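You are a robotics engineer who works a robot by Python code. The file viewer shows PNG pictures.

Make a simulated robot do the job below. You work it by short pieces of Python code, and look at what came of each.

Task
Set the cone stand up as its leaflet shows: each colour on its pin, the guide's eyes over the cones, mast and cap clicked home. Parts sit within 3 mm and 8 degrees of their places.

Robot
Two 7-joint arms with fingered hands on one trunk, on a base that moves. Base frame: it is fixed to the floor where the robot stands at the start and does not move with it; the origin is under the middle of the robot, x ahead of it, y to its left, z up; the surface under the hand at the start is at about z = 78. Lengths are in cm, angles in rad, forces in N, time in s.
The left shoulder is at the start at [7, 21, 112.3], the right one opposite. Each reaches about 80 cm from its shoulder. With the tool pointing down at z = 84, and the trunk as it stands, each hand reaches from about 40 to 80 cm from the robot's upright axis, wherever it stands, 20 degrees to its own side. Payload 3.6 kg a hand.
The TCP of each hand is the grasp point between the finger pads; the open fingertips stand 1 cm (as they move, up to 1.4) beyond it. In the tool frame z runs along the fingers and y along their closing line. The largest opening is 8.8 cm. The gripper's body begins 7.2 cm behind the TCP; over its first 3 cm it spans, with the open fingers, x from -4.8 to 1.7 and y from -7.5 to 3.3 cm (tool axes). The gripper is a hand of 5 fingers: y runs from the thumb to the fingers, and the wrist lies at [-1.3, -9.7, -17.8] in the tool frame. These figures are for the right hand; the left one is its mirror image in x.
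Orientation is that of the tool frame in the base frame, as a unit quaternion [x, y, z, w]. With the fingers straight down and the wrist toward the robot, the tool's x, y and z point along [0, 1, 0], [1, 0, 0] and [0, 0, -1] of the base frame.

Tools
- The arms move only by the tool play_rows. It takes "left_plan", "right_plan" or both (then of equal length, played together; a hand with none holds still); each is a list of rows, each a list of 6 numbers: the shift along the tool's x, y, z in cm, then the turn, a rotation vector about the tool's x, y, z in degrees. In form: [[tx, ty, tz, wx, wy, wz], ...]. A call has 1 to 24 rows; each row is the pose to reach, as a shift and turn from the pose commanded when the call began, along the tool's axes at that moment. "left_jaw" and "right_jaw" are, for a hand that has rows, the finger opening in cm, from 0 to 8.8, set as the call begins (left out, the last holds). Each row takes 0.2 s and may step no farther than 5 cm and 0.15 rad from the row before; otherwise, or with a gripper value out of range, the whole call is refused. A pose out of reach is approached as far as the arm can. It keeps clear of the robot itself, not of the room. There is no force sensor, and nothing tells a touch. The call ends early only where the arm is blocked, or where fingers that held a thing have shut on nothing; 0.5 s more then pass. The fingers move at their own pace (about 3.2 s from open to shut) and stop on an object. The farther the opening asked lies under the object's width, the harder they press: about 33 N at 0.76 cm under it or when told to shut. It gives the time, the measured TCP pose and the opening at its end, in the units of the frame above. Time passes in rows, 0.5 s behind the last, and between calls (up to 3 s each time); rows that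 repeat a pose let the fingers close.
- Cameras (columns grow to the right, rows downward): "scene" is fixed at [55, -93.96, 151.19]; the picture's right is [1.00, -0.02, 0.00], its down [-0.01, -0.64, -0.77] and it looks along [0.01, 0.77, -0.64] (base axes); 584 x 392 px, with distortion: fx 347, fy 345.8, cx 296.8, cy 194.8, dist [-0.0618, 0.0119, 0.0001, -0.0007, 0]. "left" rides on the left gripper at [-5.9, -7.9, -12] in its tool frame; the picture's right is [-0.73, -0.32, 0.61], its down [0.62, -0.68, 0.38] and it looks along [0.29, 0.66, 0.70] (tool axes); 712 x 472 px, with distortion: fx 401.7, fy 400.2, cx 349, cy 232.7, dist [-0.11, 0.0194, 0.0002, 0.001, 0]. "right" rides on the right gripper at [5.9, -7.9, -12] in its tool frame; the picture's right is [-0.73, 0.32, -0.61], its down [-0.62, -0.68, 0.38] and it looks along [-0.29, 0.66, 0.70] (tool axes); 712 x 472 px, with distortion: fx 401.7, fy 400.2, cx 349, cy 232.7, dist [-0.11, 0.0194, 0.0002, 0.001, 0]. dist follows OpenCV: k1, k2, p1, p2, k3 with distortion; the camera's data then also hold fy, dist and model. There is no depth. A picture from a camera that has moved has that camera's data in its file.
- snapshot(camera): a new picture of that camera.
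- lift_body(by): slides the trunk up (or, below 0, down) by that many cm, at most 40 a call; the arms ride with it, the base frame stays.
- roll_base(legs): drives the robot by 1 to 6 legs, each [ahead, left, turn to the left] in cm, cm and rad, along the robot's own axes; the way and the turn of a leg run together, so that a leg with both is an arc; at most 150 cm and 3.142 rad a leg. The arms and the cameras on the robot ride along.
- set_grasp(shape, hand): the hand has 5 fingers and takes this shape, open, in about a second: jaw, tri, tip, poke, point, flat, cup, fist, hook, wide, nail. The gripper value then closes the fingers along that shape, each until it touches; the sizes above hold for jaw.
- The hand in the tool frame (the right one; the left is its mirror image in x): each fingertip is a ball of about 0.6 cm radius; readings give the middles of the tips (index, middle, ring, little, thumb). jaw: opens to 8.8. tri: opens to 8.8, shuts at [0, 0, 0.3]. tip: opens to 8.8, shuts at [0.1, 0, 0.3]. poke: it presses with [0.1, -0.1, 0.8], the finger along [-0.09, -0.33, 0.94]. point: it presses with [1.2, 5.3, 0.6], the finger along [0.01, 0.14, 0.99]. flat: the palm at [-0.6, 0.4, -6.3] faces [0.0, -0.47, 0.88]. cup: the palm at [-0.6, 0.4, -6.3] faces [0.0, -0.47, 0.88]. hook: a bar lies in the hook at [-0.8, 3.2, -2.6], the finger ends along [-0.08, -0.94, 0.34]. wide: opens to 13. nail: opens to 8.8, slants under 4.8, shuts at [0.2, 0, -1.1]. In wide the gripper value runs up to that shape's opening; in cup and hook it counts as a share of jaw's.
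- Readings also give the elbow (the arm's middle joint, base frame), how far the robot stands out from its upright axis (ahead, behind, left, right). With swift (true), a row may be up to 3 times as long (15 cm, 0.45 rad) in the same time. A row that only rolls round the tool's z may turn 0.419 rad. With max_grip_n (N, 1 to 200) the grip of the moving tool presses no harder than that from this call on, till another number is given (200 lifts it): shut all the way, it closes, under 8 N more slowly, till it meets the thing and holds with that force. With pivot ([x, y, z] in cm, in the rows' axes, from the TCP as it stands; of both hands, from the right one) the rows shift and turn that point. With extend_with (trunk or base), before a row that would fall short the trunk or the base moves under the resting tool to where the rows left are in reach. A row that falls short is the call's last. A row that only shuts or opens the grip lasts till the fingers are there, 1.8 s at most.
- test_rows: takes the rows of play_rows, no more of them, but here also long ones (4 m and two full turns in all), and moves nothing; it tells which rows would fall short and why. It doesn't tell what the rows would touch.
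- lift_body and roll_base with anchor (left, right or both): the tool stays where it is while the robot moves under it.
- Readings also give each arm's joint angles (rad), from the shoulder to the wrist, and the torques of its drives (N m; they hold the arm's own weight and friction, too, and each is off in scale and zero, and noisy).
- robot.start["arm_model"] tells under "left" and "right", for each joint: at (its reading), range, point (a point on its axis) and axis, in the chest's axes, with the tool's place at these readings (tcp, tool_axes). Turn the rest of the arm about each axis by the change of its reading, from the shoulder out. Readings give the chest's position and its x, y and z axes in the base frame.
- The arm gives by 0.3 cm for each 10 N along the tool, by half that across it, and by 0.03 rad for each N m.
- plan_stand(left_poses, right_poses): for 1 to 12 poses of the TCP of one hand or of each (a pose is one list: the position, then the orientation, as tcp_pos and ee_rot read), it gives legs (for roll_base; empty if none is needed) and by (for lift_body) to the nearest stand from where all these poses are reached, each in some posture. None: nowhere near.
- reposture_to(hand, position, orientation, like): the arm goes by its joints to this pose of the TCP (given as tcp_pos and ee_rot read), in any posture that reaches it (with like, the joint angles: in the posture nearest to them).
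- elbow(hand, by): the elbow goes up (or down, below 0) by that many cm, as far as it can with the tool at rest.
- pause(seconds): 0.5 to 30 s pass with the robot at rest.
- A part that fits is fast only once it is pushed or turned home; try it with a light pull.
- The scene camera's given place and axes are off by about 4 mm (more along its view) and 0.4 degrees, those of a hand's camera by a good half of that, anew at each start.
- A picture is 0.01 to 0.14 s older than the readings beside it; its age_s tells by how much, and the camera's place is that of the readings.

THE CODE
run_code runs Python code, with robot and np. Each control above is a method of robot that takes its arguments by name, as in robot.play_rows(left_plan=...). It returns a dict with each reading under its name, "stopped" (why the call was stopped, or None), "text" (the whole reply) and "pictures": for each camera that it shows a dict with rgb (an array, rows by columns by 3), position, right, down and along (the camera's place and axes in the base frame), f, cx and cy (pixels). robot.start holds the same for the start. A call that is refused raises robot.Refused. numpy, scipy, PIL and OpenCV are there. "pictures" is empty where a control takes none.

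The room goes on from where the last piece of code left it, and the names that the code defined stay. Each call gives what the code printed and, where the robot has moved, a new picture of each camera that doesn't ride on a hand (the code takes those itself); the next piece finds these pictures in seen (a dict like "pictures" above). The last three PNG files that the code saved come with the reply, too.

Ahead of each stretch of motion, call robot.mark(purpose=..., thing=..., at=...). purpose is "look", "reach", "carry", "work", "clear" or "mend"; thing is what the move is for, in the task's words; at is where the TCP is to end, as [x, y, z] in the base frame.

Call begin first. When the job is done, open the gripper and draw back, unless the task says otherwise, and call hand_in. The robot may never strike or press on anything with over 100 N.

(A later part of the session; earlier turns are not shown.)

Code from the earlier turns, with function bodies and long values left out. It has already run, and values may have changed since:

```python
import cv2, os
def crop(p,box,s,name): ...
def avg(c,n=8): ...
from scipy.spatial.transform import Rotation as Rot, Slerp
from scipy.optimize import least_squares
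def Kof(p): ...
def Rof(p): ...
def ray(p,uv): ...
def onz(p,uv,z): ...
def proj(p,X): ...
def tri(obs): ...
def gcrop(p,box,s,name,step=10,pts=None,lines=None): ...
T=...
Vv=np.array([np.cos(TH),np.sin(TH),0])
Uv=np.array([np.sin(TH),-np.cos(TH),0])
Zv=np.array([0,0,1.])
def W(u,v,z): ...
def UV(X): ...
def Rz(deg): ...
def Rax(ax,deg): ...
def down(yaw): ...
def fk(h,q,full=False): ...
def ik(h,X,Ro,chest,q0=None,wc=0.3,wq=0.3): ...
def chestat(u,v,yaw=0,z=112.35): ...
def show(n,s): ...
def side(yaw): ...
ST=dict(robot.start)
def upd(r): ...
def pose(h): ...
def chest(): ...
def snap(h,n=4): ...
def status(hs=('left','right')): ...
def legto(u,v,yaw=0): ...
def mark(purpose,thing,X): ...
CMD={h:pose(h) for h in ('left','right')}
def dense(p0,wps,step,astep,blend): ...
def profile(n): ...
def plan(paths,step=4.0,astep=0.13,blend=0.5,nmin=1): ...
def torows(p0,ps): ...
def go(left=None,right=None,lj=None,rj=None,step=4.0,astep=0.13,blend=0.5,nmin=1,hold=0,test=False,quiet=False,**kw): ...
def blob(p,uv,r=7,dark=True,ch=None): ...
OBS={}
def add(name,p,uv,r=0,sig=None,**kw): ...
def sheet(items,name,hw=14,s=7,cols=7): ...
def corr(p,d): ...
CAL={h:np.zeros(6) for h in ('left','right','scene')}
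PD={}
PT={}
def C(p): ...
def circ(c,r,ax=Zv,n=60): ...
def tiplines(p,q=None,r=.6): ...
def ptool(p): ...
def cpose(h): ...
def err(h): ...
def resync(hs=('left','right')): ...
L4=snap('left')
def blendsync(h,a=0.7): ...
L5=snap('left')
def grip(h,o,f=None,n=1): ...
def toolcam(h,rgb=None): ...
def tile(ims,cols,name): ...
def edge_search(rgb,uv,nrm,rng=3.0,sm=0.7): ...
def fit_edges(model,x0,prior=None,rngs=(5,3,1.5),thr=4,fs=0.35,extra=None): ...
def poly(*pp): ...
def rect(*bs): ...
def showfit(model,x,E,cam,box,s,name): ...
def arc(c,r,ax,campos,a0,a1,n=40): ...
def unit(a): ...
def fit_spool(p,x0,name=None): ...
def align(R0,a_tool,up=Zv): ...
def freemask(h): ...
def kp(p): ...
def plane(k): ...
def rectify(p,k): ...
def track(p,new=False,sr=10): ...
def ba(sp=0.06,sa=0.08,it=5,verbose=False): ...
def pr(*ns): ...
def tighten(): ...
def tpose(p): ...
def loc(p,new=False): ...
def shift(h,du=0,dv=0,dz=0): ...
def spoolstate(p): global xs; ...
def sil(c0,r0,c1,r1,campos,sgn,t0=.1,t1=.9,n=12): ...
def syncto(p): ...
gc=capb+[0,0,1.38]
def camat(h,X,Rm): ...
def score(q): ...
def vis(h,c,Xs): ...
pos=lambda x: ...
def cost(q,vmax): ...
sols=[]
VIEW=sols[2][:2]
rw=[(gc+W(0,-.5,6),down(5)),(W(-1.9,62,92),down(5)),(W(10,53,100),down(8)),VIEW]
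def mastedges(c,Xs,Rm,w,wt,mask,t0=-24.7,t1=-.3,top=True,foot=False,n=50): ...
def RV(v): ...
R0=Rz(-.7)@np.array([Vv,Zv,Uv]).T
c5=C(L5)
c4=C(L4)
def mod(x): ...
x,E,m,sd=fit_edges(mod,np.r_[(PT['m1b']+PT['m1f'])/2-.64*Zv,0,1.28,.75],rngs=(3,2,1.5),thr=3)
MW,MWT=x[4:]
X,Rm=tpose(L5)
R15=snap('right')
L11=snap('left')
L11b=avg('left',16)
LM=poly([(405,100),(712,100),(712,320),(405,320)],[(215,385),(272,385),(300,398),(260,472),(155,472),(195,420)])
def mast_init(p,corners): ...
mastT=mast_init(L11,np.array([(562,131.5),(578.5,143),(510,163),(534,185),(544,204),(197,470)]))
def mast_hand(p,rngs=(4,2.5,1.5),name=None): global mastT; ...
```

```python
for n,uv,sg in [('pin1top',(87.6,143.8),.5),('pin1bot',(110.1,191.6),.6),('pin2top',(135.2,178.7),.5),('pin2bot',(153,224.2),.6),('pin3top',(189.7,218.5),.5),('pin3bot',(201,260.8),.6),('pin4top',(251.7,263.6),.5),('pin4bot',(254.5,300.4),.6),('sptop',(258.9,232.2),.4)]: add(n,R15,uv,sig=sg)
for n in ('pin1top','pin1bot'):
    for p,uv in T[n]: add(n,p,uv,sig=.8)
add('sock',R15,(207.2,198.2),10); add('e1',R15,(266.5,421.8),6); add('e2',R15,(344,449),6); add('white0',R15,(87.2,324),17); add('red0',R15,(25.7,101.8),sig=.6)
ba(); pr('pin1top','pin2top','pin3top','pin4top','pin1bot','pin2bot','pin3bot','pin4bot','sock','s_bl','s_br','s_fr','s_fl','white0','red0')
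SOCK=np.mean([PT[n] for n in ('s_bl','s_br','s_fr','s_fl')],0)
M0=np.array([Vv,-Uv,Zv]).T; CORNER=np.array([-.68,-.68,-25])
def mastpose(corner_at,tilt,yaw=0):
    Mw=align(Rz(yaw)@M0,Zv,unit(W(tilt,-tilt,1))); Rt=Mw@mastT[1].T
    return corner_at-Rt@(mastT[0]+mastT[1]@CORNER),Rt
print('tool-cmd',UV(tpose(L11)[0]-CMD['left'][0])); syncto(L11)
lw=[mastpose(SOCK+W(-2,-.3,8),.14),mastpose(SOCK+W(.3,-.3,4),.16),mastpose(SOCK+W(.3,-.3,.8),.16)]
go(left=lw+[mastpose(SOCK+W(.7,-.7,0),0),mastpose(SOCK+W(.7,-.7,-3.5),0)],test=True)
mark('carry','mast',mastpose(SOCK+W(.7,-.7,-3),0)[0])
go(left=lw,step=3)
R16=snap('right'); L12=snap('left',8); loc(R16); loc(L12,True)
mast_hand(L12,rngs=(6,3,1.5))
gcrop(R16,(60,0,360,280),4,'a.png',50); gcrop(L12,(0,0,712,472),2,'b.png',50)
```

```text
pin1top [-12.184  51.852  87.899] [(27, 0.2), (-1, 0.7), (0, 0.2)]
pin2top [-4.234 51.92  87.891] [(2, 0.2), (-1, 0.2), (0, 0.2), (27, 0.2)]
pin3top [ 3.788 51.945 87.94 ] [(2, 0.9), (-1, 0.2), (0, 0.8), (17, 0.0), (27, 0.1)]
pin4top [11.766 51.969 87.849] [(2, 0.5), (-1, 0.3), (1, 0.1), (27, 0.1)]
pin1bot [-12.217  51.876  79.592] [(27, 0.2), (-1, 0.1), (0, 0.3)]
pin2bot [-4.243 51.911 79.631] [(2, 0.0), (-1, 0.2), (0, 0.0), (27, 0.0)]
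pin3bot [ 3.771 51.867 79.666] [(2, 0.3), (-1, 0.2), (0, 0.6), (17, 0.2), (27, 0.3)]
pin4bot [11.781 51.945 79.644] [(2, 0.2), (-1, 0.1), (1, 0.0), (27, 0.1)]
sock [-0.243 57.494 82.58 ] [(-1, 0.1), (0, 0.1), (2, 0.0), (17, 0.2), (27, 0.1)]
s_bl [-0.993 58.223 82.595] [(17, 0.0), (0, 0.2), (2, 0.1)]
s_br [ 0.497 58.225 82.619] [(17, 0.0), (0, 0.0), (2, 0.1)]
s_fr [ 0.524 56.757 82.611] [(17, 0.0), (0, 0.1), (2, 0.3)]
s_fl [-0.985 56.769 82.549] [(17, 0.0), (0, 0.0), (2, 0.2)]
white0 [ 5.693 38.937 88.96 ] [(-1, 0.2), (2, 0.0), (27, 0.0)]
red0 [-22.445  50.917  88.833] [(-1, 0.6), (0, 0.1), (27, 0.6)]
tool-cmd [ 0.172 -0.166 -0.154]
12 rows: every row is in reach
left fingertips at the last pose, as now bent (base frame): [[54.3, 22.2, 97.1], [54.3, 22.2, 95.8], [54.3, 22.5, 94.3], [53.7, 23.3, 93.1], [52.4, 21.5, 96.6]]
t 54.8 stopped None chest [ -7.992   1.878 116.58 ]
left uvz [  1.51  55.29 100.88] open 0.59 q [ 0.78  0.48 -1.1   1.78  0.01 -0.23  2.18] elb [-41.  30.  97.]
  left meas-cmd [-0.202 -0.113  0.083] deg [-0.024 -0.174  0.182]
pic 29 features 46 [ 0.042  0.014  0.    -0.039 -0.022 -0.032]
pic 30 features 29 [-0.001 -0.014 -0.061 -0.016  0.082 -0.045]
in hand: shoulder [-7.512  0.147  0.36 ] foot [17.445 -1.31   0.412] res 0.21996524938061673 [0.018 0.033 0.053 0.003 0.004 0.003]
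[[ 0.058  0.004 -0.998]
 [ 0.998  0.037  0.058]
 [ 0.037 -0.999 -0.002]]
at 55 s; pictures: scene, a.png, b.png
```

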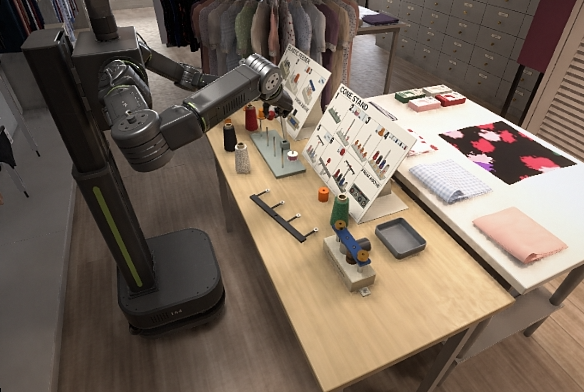

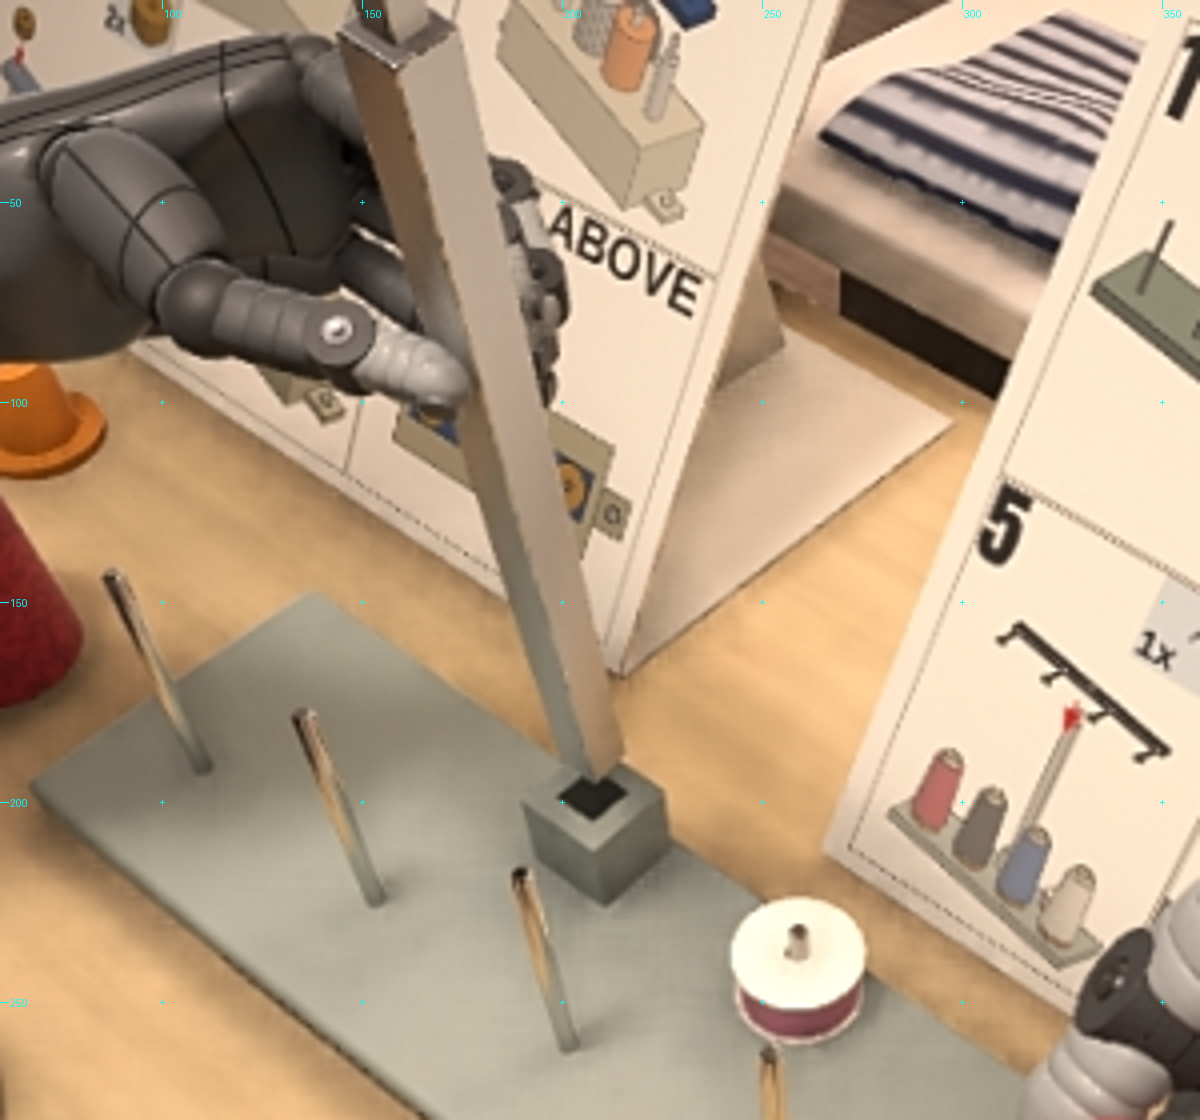

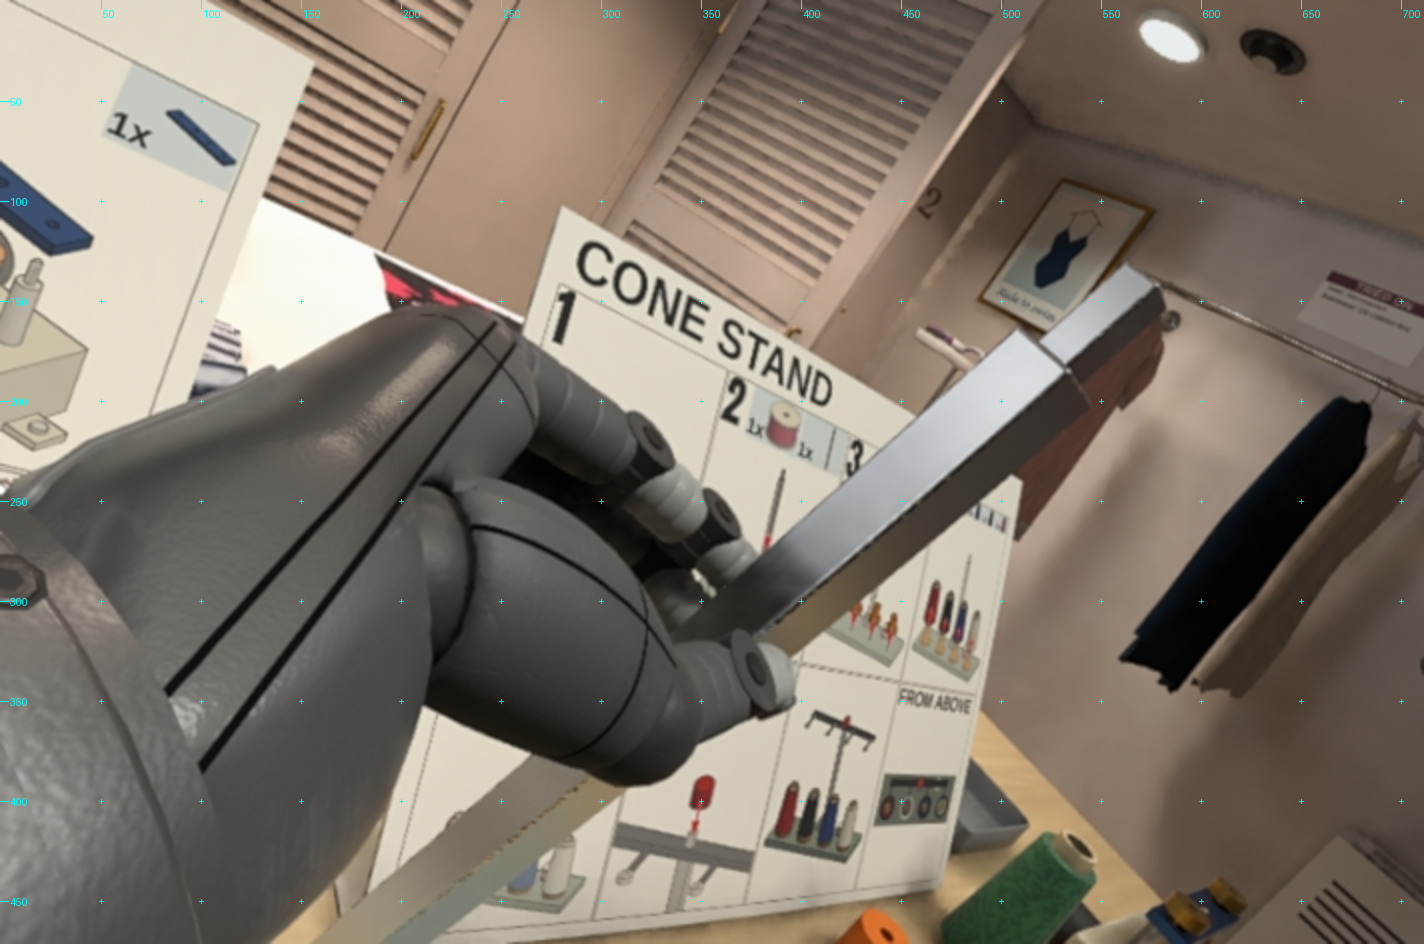

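```python
ba(); SOCK=np.mean([PT[n] for n in ('s_bl','s_br','s_fr','s_fl')],0); print(UV(SOCK),CAL)
def locfast(p,extra=(),quiet=False):
    track(p); X=[];uv=[]
    for n in OBS:
        o=OBS[n].pop(p['id'],None)
        if o is not None and n in PT and len(OBS[n])>=2: X.append(PT[n]); uv.append(o[1])
    for a,b in extra: X.append(a); uv.append(b)
    if not X: print('no features'); return p
    X=np.array(X); uv=np.array(uv)
    s=least_squares(lambda d:np.r_[((proj(corr(p,CAL[p['h']]+d),X)-uv)/.15).ravel(),d/np.array([.06]*3+[.08]*3)],np.zeros(6),loss='soft_l1',f_scale=1.5); PD[p['id']]=s.x
    if not quiet: print(p['h'],'n',len(X),s.x,'res %.2f'%(np.median(np.abs(s.fun[:-6]))*.15))
    return p
RM=lambda uv:(uv[:,1]>112)|(uv[:,1]<70)
def mast_both(pl,prr,name=None,rmask=RM):
    global mastT
    X,Rt=tpose(pl); Xs=X+Rt@mastT[0]; Mw=Rt@mastT[1]; cl,cr=C(pl),C(prr)
    def mod(x):
        Rn=RV(x[3:6])@Mw; o=mastedges(cl,x[:3],Rn,x[6],MWT,LM,n=80)+mastedges(cr,x[:3],Rn,x[6],MWT,rmask,top=False,n=60)
        return o+mastedges(cr,x[:3]-x[7]*Rn[:,2],Rn,x[6],MWT,rmask,top=False,foot=True,n=2)[3:]
    x,E,m,sd=fit_edges(mod,np.r_[Xs,0,0,0,MW,0],prior=[.3]*3+[.1]*3+[.05,.1],rngs=(2.5,1.5,1.2),thr=3)
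    Mw=RV(x[3:6])@Mw; mastT=(Rt.T@(x[:3]-X),Rt.T@Mw)
    yaw=Rot.from_matrix(align(Mw,Zv)@M0.T).as_rotvec(degrees=True)[2]
    print('corner-sock',UV(x[:3]+Mw@CORNER-SOCK),'foot',UV(x[:3]-25*Mw[:,2]-SOCK),'axis',UV(Mw[:,2]),'yaw %.1f'%yaw,'w,dl',x[6:],'res %.2f'%m,'tool-cmd',UV(X-CMD['left'][0]),UV(Rot.from_matrix(Rt@CMD['left'][1].T).as_rotvec(degrees=True)))
    if name: tile([showfit(mod,x,E,cr,(175,160,240,230),10,None),gcrop(cr,(175,160,240,230),10,None,0)],2,name)
    return x[:3],Mw
Xs,Mw=mast_both(L12,R16,'a.png')
```

```text
[-0.254 57.504 82.611] {'left': array([-0.144, -0.017, -0.132,  0.031,  0.08 ,  0.124]), 'right': array([ 0.055,  0.049,  0.163,  0.084,  0.125, -0.035]), 'scene': array([ 0.148, -0.088, -0.27 ,  0.027,  0.386, -0.212])}
corner-sock [ 0.378 -0.142  0.795] foot [-0.287  0.521  1.004] axis [ 0.143 -0.165  0.976] yaw -0.0 w,dl [ 1.336 -0.076] res 0.22 tool-cmd [-0.107  0.003  0.018] [-0.044 -0.176  0.122]
at 55 s; pictures: a.png
```

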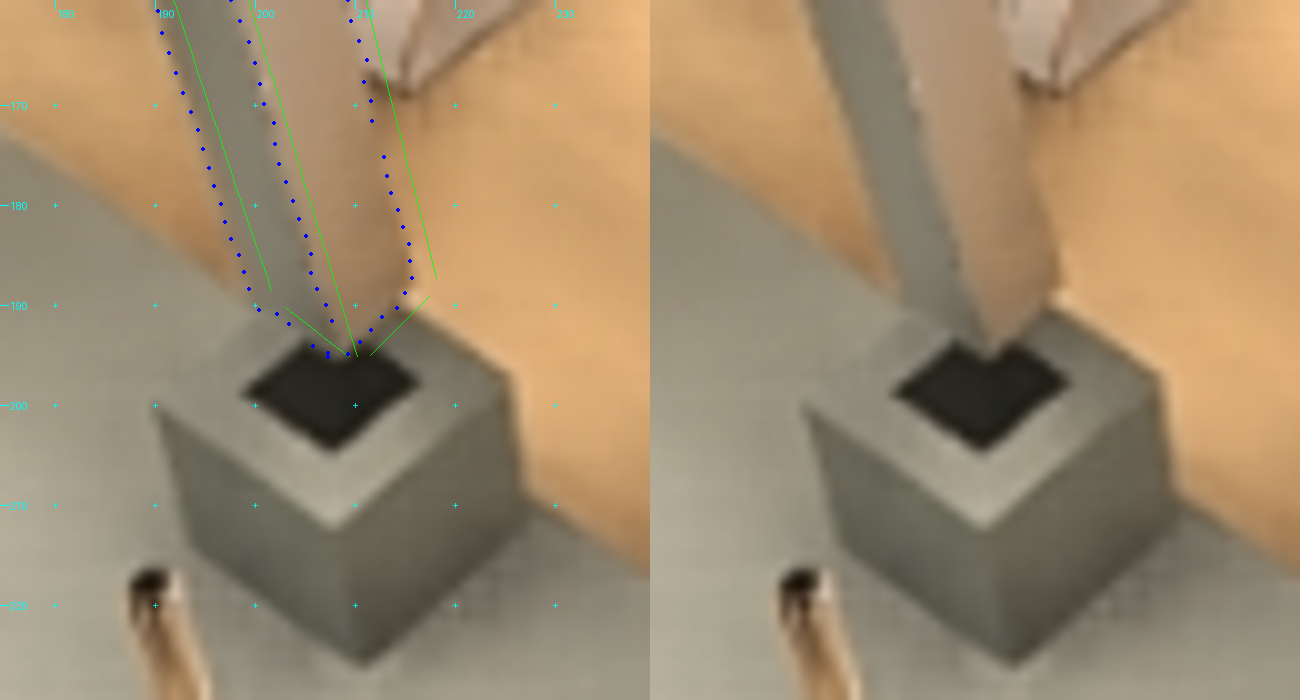

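```python
LM1=poly([(405,100),(712,100),(712,320),(405,320)]); LM2=poly([(215,385),(272,385),(300,398),(260,472),(155,472),(195,420)])
def mast_both(pl,prr,name=None,rmask=RM,foot=True,rngs=(3,2,1.5,1.2)):
    global mastT
    X,Rt=tpose(pl); Xs=X+Rt@mastT[0]; Mw=Rt@mastT[1]; cl,cr=C(pl),C(prr)
    def mod(x):
        Rn=RV(x[3:6]/20)@Mw; P_=Xs+x[:3]
        o=mastedges(cl,P_,Rn,x[8],x[9],LM1,t0=-7,n=15)+mastedges(cl,P_,Rn,x[10],MWT,LM2,t1=-10,n=25,top=False)+mastedges(cr,P_,Rn,x[6],MWT,rmask,top=False,n=60)
        return o+(mastedges(cr,P_-x[7]*Rn[:,2],Rn,x[6],MWT,rmask,top=False,foot=True,n=2)[3:] if foot else [])
    x,E,m,sd=fit_edges(mod,np.r_[0,0,0,0,0,0,MW,0,MW,MWT,MW],prior=[.3]*3+[2]*3+[.05,.1,.05,.05,.05],rngs=rngs,thr=3)
    if name: tile([showfit(mod,x,E,cr,(175,160,240,230),10,None),showfit(mod,x,E,cr,(120,0,250,140),5,None),gcrop(cr,(175,160,240,230),10,None,0),showfit(mod,x,E,cl,(150,332,300,472),4.3,None)],2,name)
    Mn=RV(x[3:6]/20)@Mw; P_=Xs+x[:3]; mastT=(Rt.T@(P_-X),Rt.T@Mn)
    yaw=Rot.from_matrix(align(Mn,Zv)@M0.T).as_rotvec(degrees=True)[2]
    print('corner-sock',UV(P_+Mn@CORNER-SOCK),'foot',UV(P_-25*Mn[:,2]-SOCK),'axis',UV(Mn[:,2]),'yaw %.1f'%yaw,'w,dl',x[6:],'res %.2f'%m,'\ntool-cmd',UV(X-CMD['left'][0]),UV(Rot.from_matrix(Rt@CMD['left'][1].T).as_rotvec(degrees=True)),'in hand',mastT[0],mastT[0]-25*mastT[1][:,2])
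    return P_,Mn
Xs,Mw=mast_both(L12,R16,'a.png')
```

```text
corner-sock [ 0.385 -0.14   0.793] foot [-0.283  0.519  1.002] axis [ 0.143 -0.165  0.976] yaw 0.3 w,dl [ 1.346 -0.088  1.333  0.74   1.328] res 0.20 
tool-cmd [-0.107  0.003  0.018] [-0.044 -0.176  0.122] in hand [-7.483  0.097  0.271] [17.48  -1.22   0.552]
at 55 s; pictures: a.png
```

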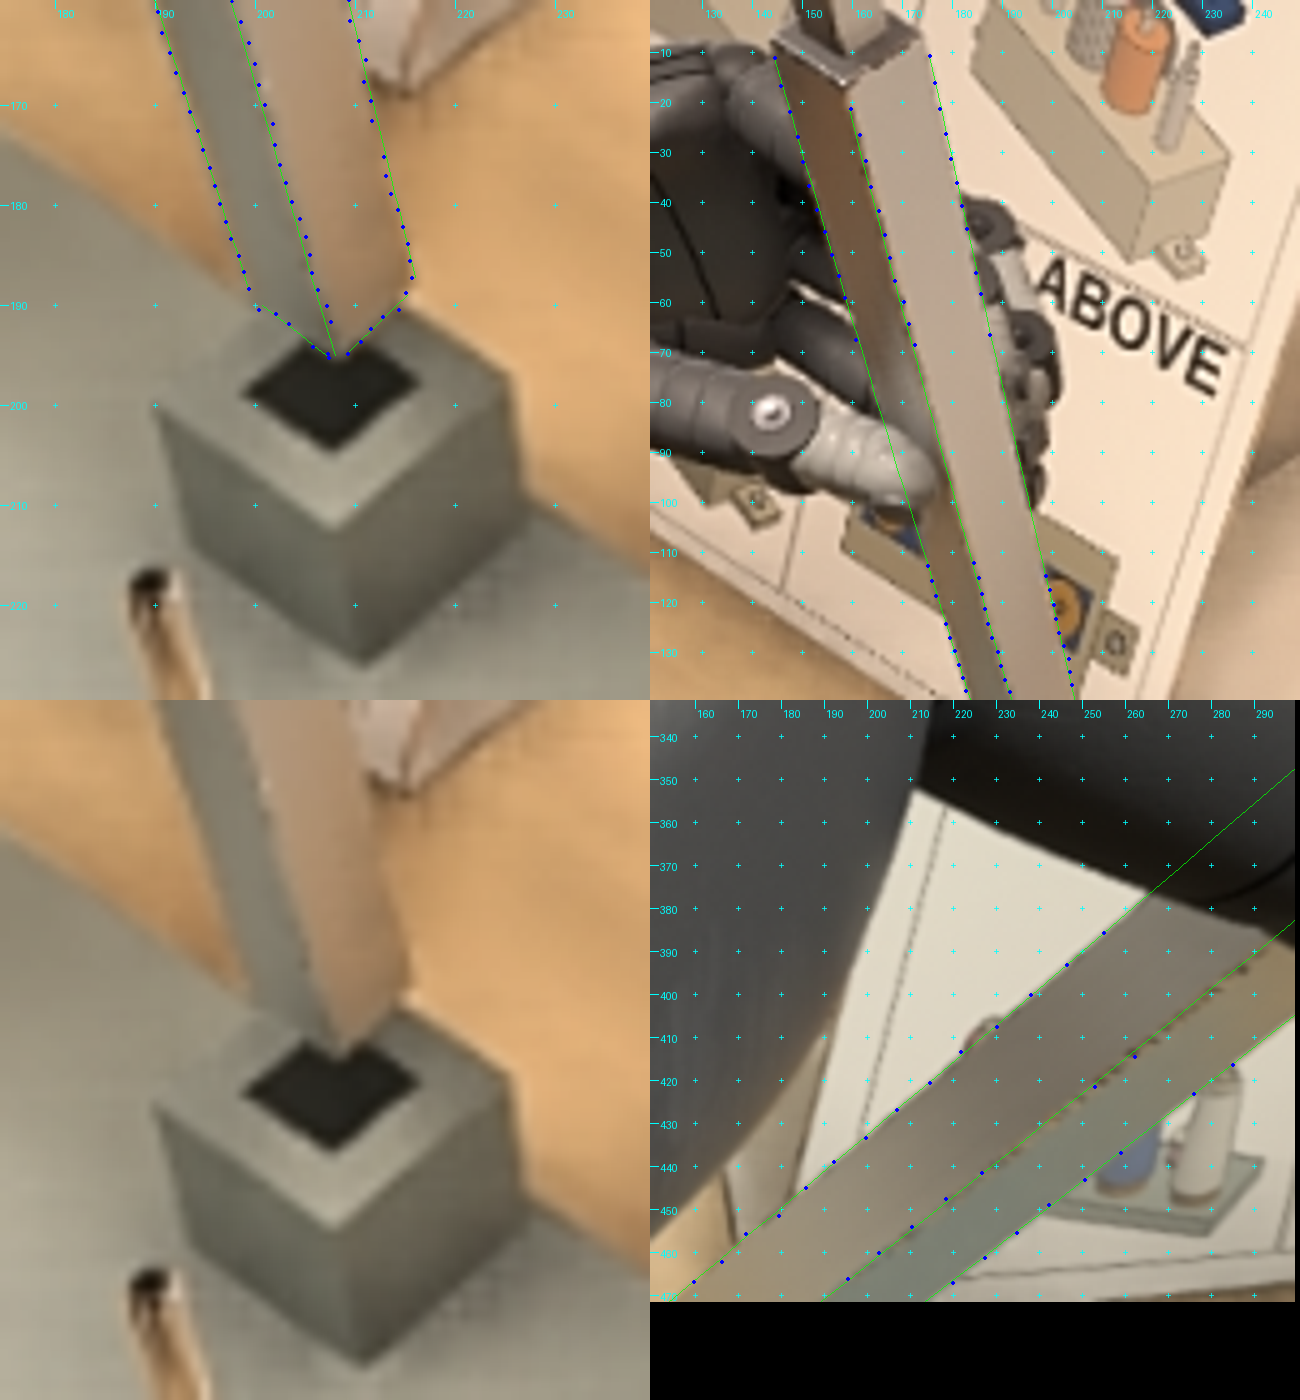

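```python
go(left=[shift('left',.03,-.27,-.6),shift('left',.04,-.29,-1.0),shift('left',.6,-.85,-1.06)],step=.3,blend=.3,quiet=True)
def look(nl=4,nr=4):
    a,b=snap('left',nl),snap('right',nr); locfast(a); locfast(b); return a,b
pl_,pr_=look(); Xs,Mw=mast_both(pl_,pr_,'a.png')
```

```text
left n 29 [ 0.079 -0.081  0.031  0.045  0.064 -0.072] res 0.04
right n 49 [ 0.037  0.004 -0.006 -0.034 -0.025 -0.033] res 0.02
corner-sock [ 0.771 -0.775 -0.198] foot [ 0.099 -0.123  0.022] axis [ 0.151 -0.172  0.973] yaw 0.7 w,dl [ 1.345 -0.086  1.354  0.781  1.341] res 0.17 
tool-cmd [-0.174  0.083  0.068] [ 0.03  -0.19   0.102] in hand [-7.47   0.059  0.334] [17.502 -1.111  0.398]
at 57 s; pictures: scene, a.png
```

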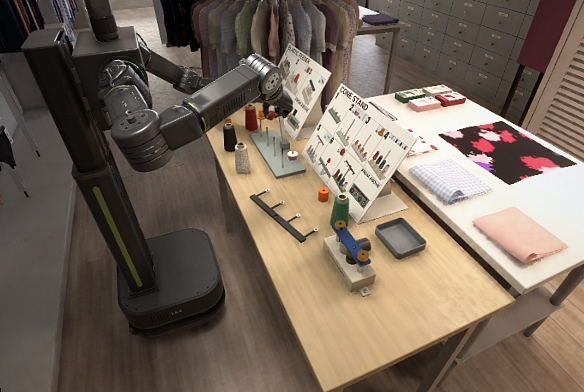

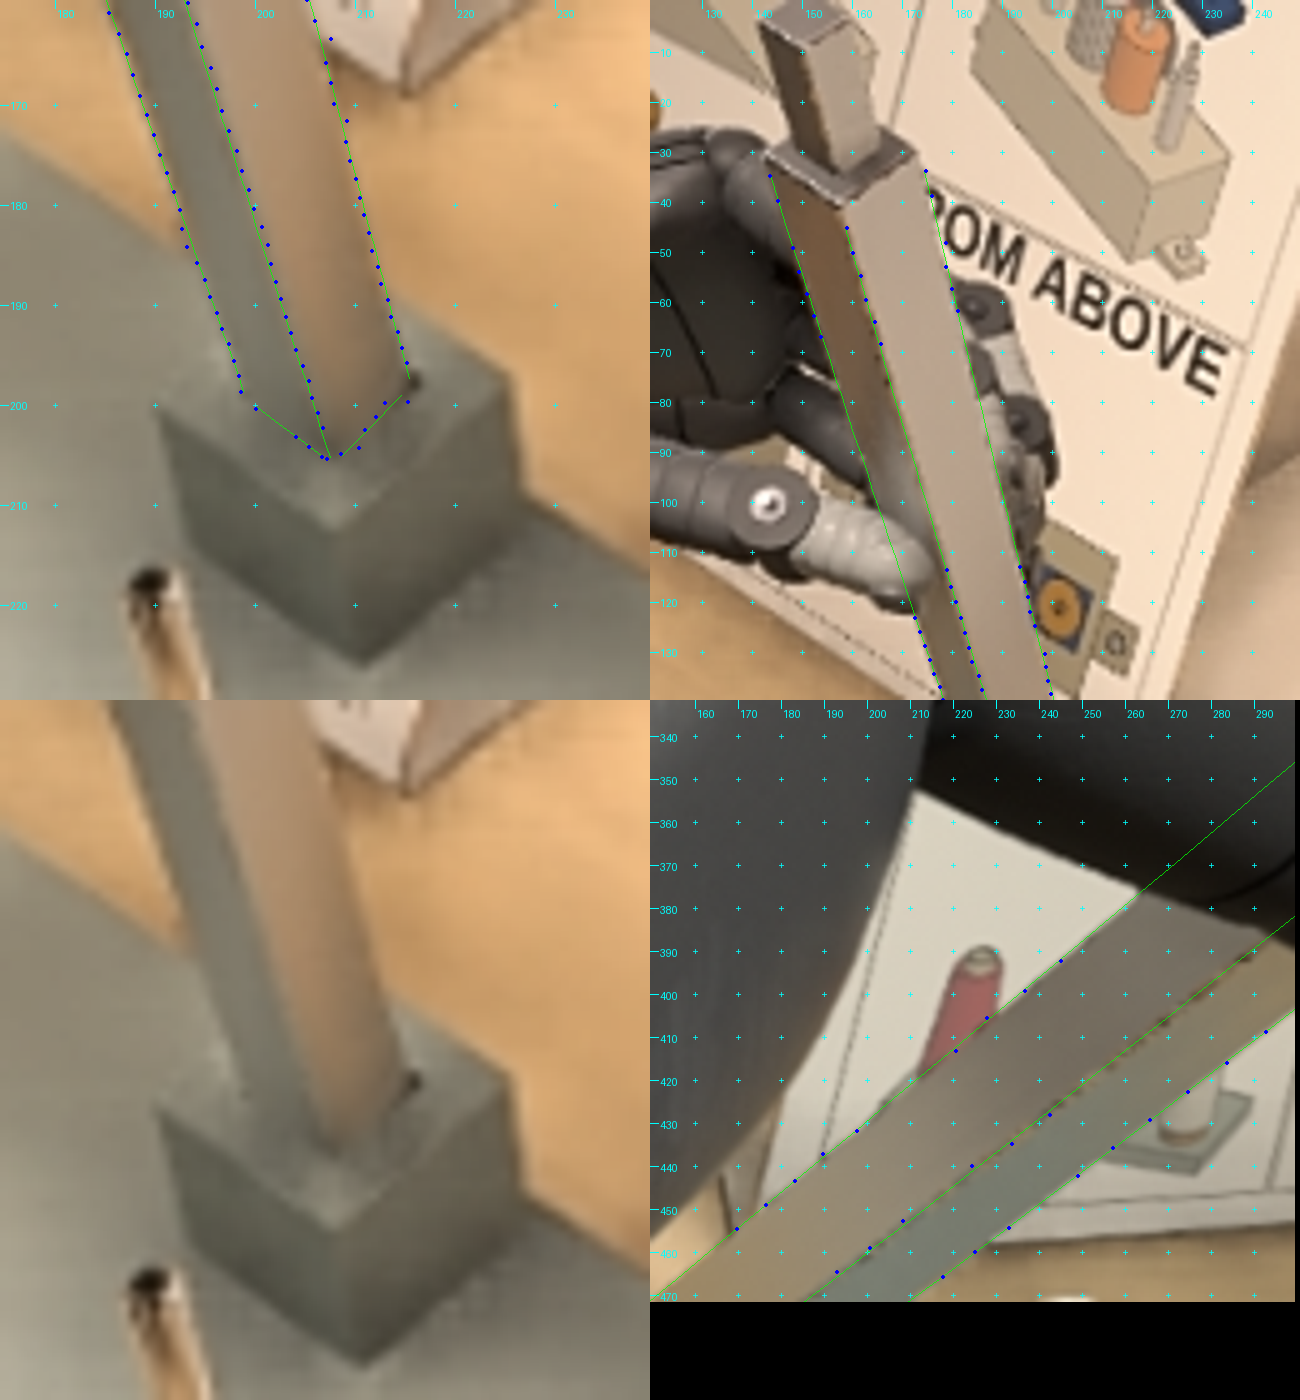

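```python
piv=Xs+Mw@CORNER; dR=Rot.from_matrix(M0@Mw.T).as_rotvec(); X0,R0_=CMD['left']
lw=[(piv+RV(dR*t)@(X0-piv)+W(0,0,-.12*t),RV(dR*t)@R0_) for t in np.linspace(.1,1,10)]
lw.append((lw[-1][0]+W(-.05,.05,-.3),lw[-1][1]))
go(left=lw,step=.7,astep=.04,blend=.2,quiet=True)
pl_,pr_=look(); Xs,Mw=mast_both(pl_,pr_,'a.png',rmask=lambda uv:((uv[:,1]>125)|(uv[:,1]<70))&(uv[:,1]<192),foot=False)
print(ST['left_joint torques'])
```

```text
left n 31 [ 0.023  0.152  0.005  0.088 -0.011  0.032] res 0.07
right n 45 [ 0.036  0.006 -0.006 -0.031 -0.028 -0.041] res 0.02
corner-sock [ 0.703 -0.7   -0.523] foot [ 0.03  -0.014 -0.517] axis [ 0.004 -0.006  1.   ] yaw -0.5 w,dl [ 1.342 -0.     1.344  0.741  1.338] res 0.17 
tool-cmd [-0.133  0.035  0.099] [0.016 0.08  0.221] in hand [-7.502  0.009  0.337] [17.476 -1.022  0.417]
[12.06, -0.06, 3.64, 2.58, -0.03, 0.87, -0.03]
at 59 s; pictures: scene, a.png
```

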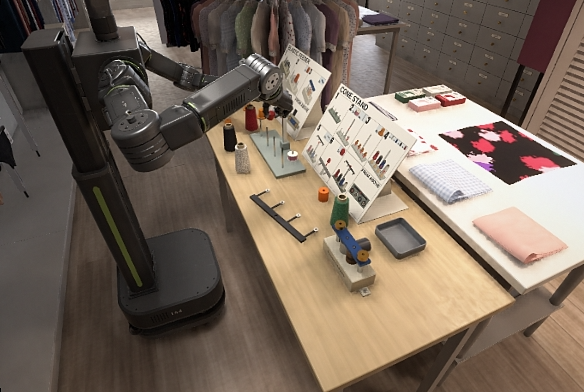

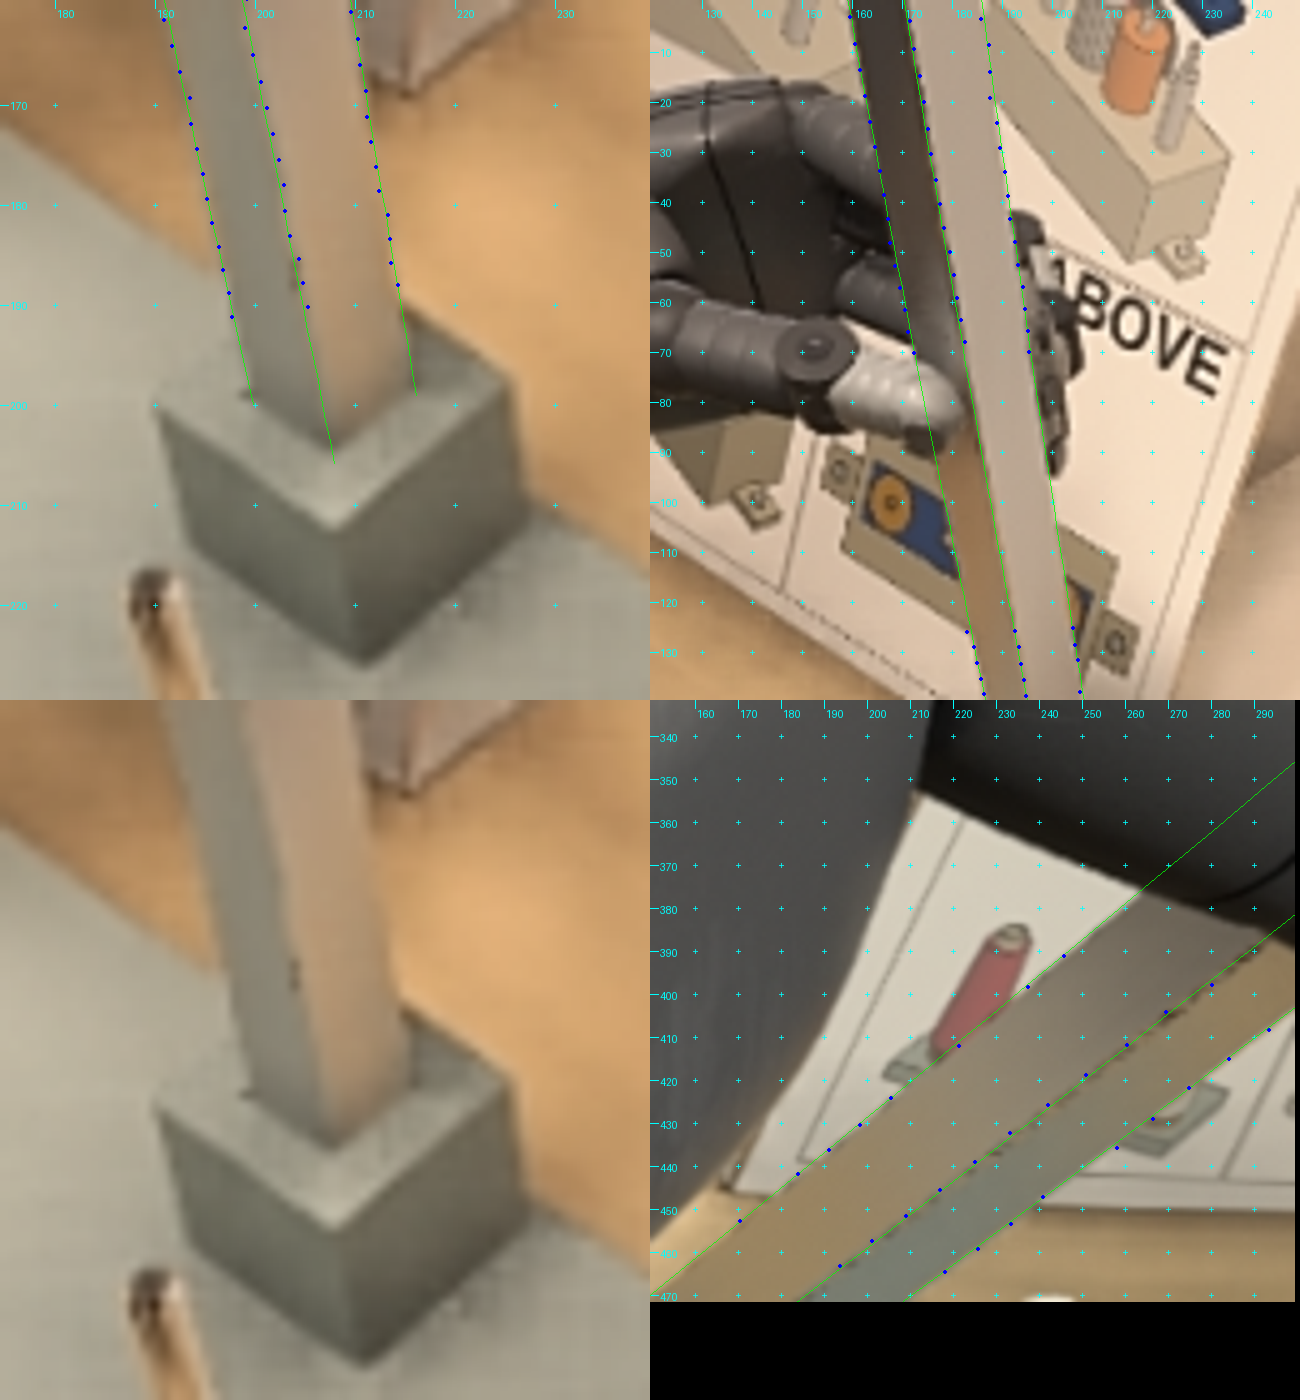

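```python
RM2=lambda uv:((uv[:,1]>135)|(uv[:,1]<80))&(uv[:,1]<192)
mark('work','mast',CMD['left'][0]+[0,0,-3])
go(left=[shift('left',-.06,.09,-.6),shift('left',-.07,.1,-2.55)],step=.7,quiet=True)
pl_,pr_=look(); Xs,Mw=mast_both(pl_,pr_,'a.png',rmask=RM2,foot=False)
print(ST['left_joint torques'],ST['left_fingertips'])
```

```text
left n 33 [-0.019  0.044  0.052  0.045 -0.018 -0.002] res 0.07
right n 46 [ 0.043  0.017  0.064 -0.054 -0.075 -0.003] res 0.02
corner-sock [ 0.703 -0.663 -2.968] foot [ 0.027  0.021 -2.967] axis [-0.002 -0.003  1.   ] yaw -0.3 w,dl [ 1.343 -0.     1.342  0.742  1.346] res 0.19 
tool-cmd [-0.173  0.032  0.116] [0.133 0.028 0.235] in hand [-7.584  0.036  0.298] [17.389 -1.119  0.506]
[10.47, 0.73, 2.5, 2.01, -0.02, 0.36, -0.1] [[-0.51, 0.76, 0.31], [0.79, 0.78, 0.28], [2.1, 0.77, -0.01], [3.56, 0.39, -0.92], [-0.05, -1.22, 0.23]]
at 60 s; pictures: scene, a.png
```

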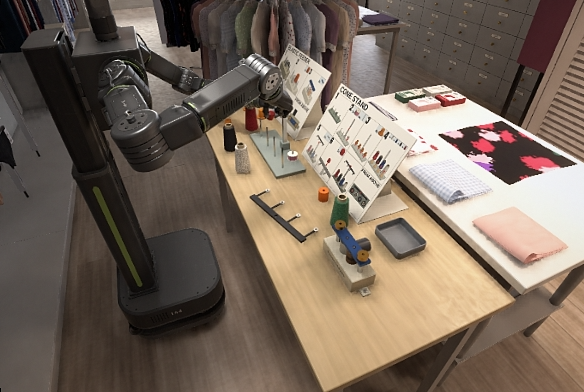

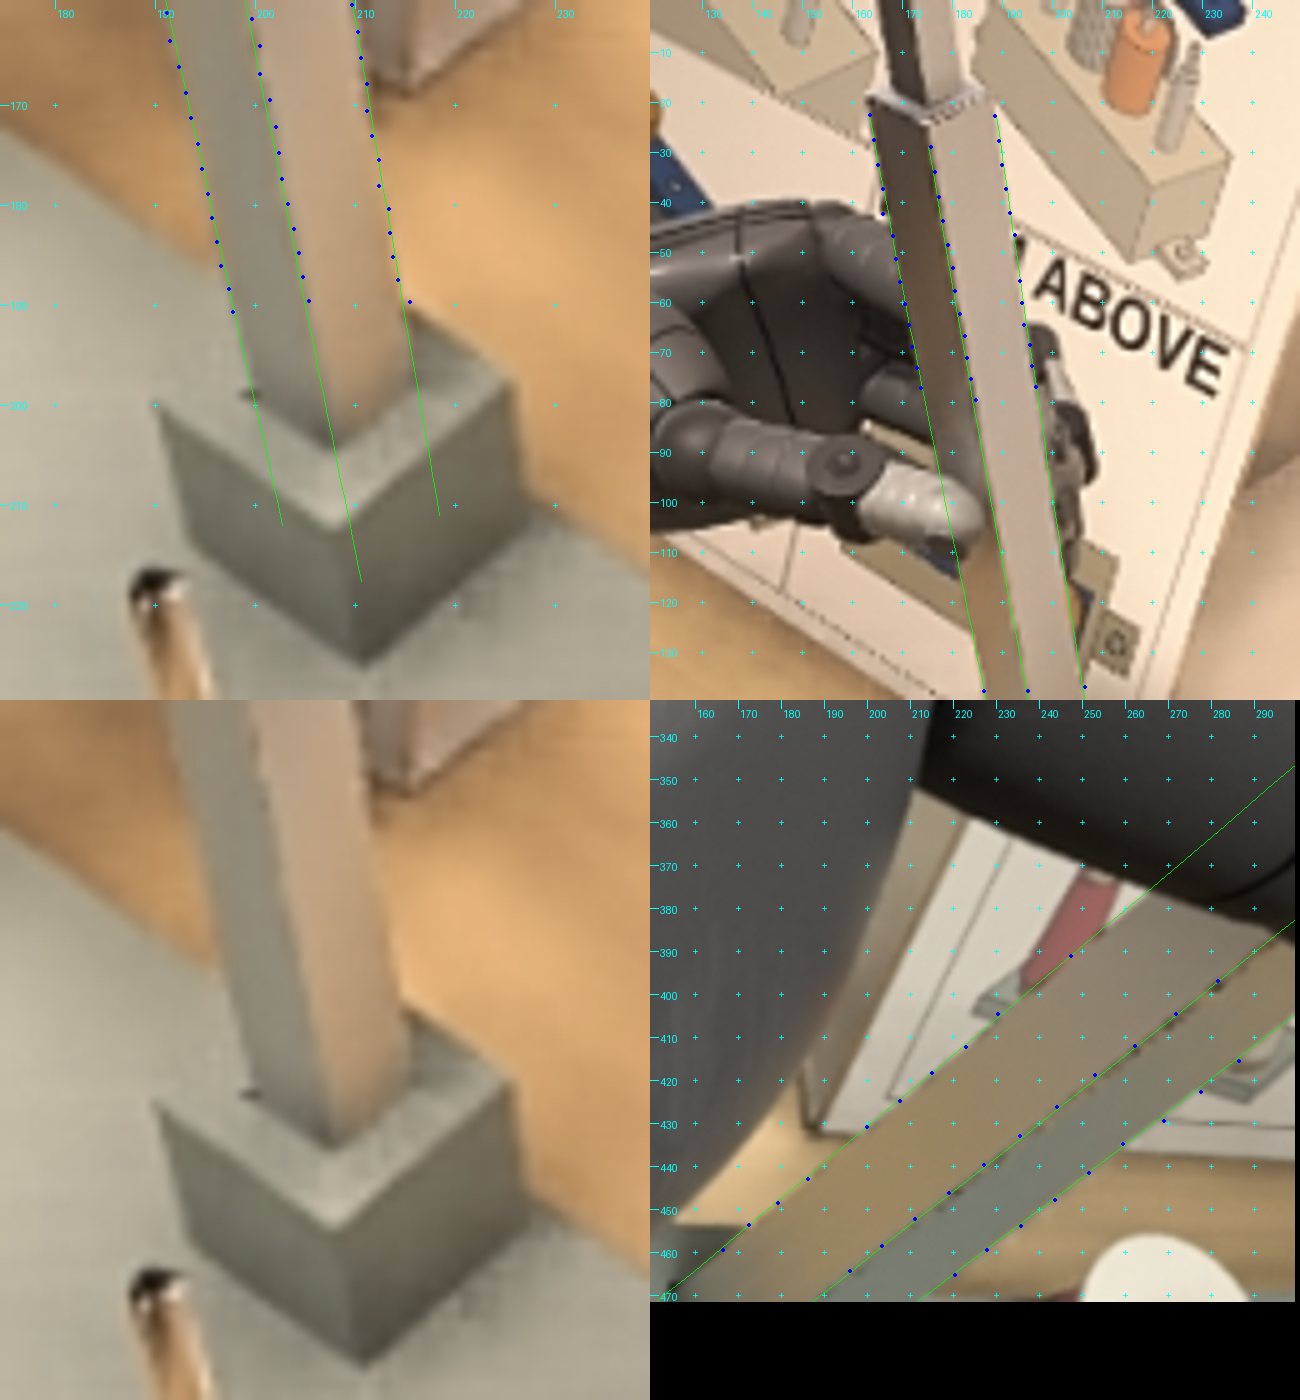

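```python
def force(h,tau0):
    q=np.array(ST[h+'_joint angles']); x0,_=fk(h,q); J=np.array([(fk(h,q+1e-4*np.eye(7)[i])[0]-x0)/1e-4/100 for i in range(7)])
    return UV(chest()[1]@np.linalg.lstsq(J,np.array(ST[h+'_joint torques'])-tau0,rcond=None)[0])
tau0=np.array([12.06, -0.06, 3.64, 2.58, -0.03, 0.87, -0.03])
go(left=[shift('left',0,0,-1.1)],step=.35,quiet=True)
pl_,pr_=look(); Xs,Mw=mast_both(pl_,pr_,'a.png',rmask=RM2,foot=False,rngs=(4,3,1.5,1.2))
print(force('left',tau0),ST['left_joint torques'],ST['left_fingertips'])
gcrop(pl_,(280,80,640,400),3,'b.png')
```

```text
left n 32 [ 0.035  0.015 -0.008  0.043  0.112 -0.063] res 0.07
right n 47 [ 0.026 -0.156  0.025 -0.075 -0.016 -0.029] res 0.02
corner-sock [ 0.662 -0.671 -3.373] foot [-0.013  0.013 -3.371] axis [ 0.002 -0.001  1.   ] yaw -0.4 w,dl [ 1.338 -0.     1.342  0.745  1.34 ] res 0.19 
tool-cmd [-0.145  0.006  0.819] [ 0.717 -0.379  0.128] in hand [-7.57   0.179  0.405] [17.387 -1.274  0.313]
[ -6.01   -6.668 -16.123] [1.92, 4.71, -2.11, -1.46, -0.68, -2.45, -0.39] [[-0.63, 0.92, 0.35], [0.92, 0.91, 0.34], [2.1, 0.77, -0.01], [3.56, 0.39, -0.92], [-0.34, -1.16, 0.18]]
at 61 s; pictures: scene, a.png, b.png
```

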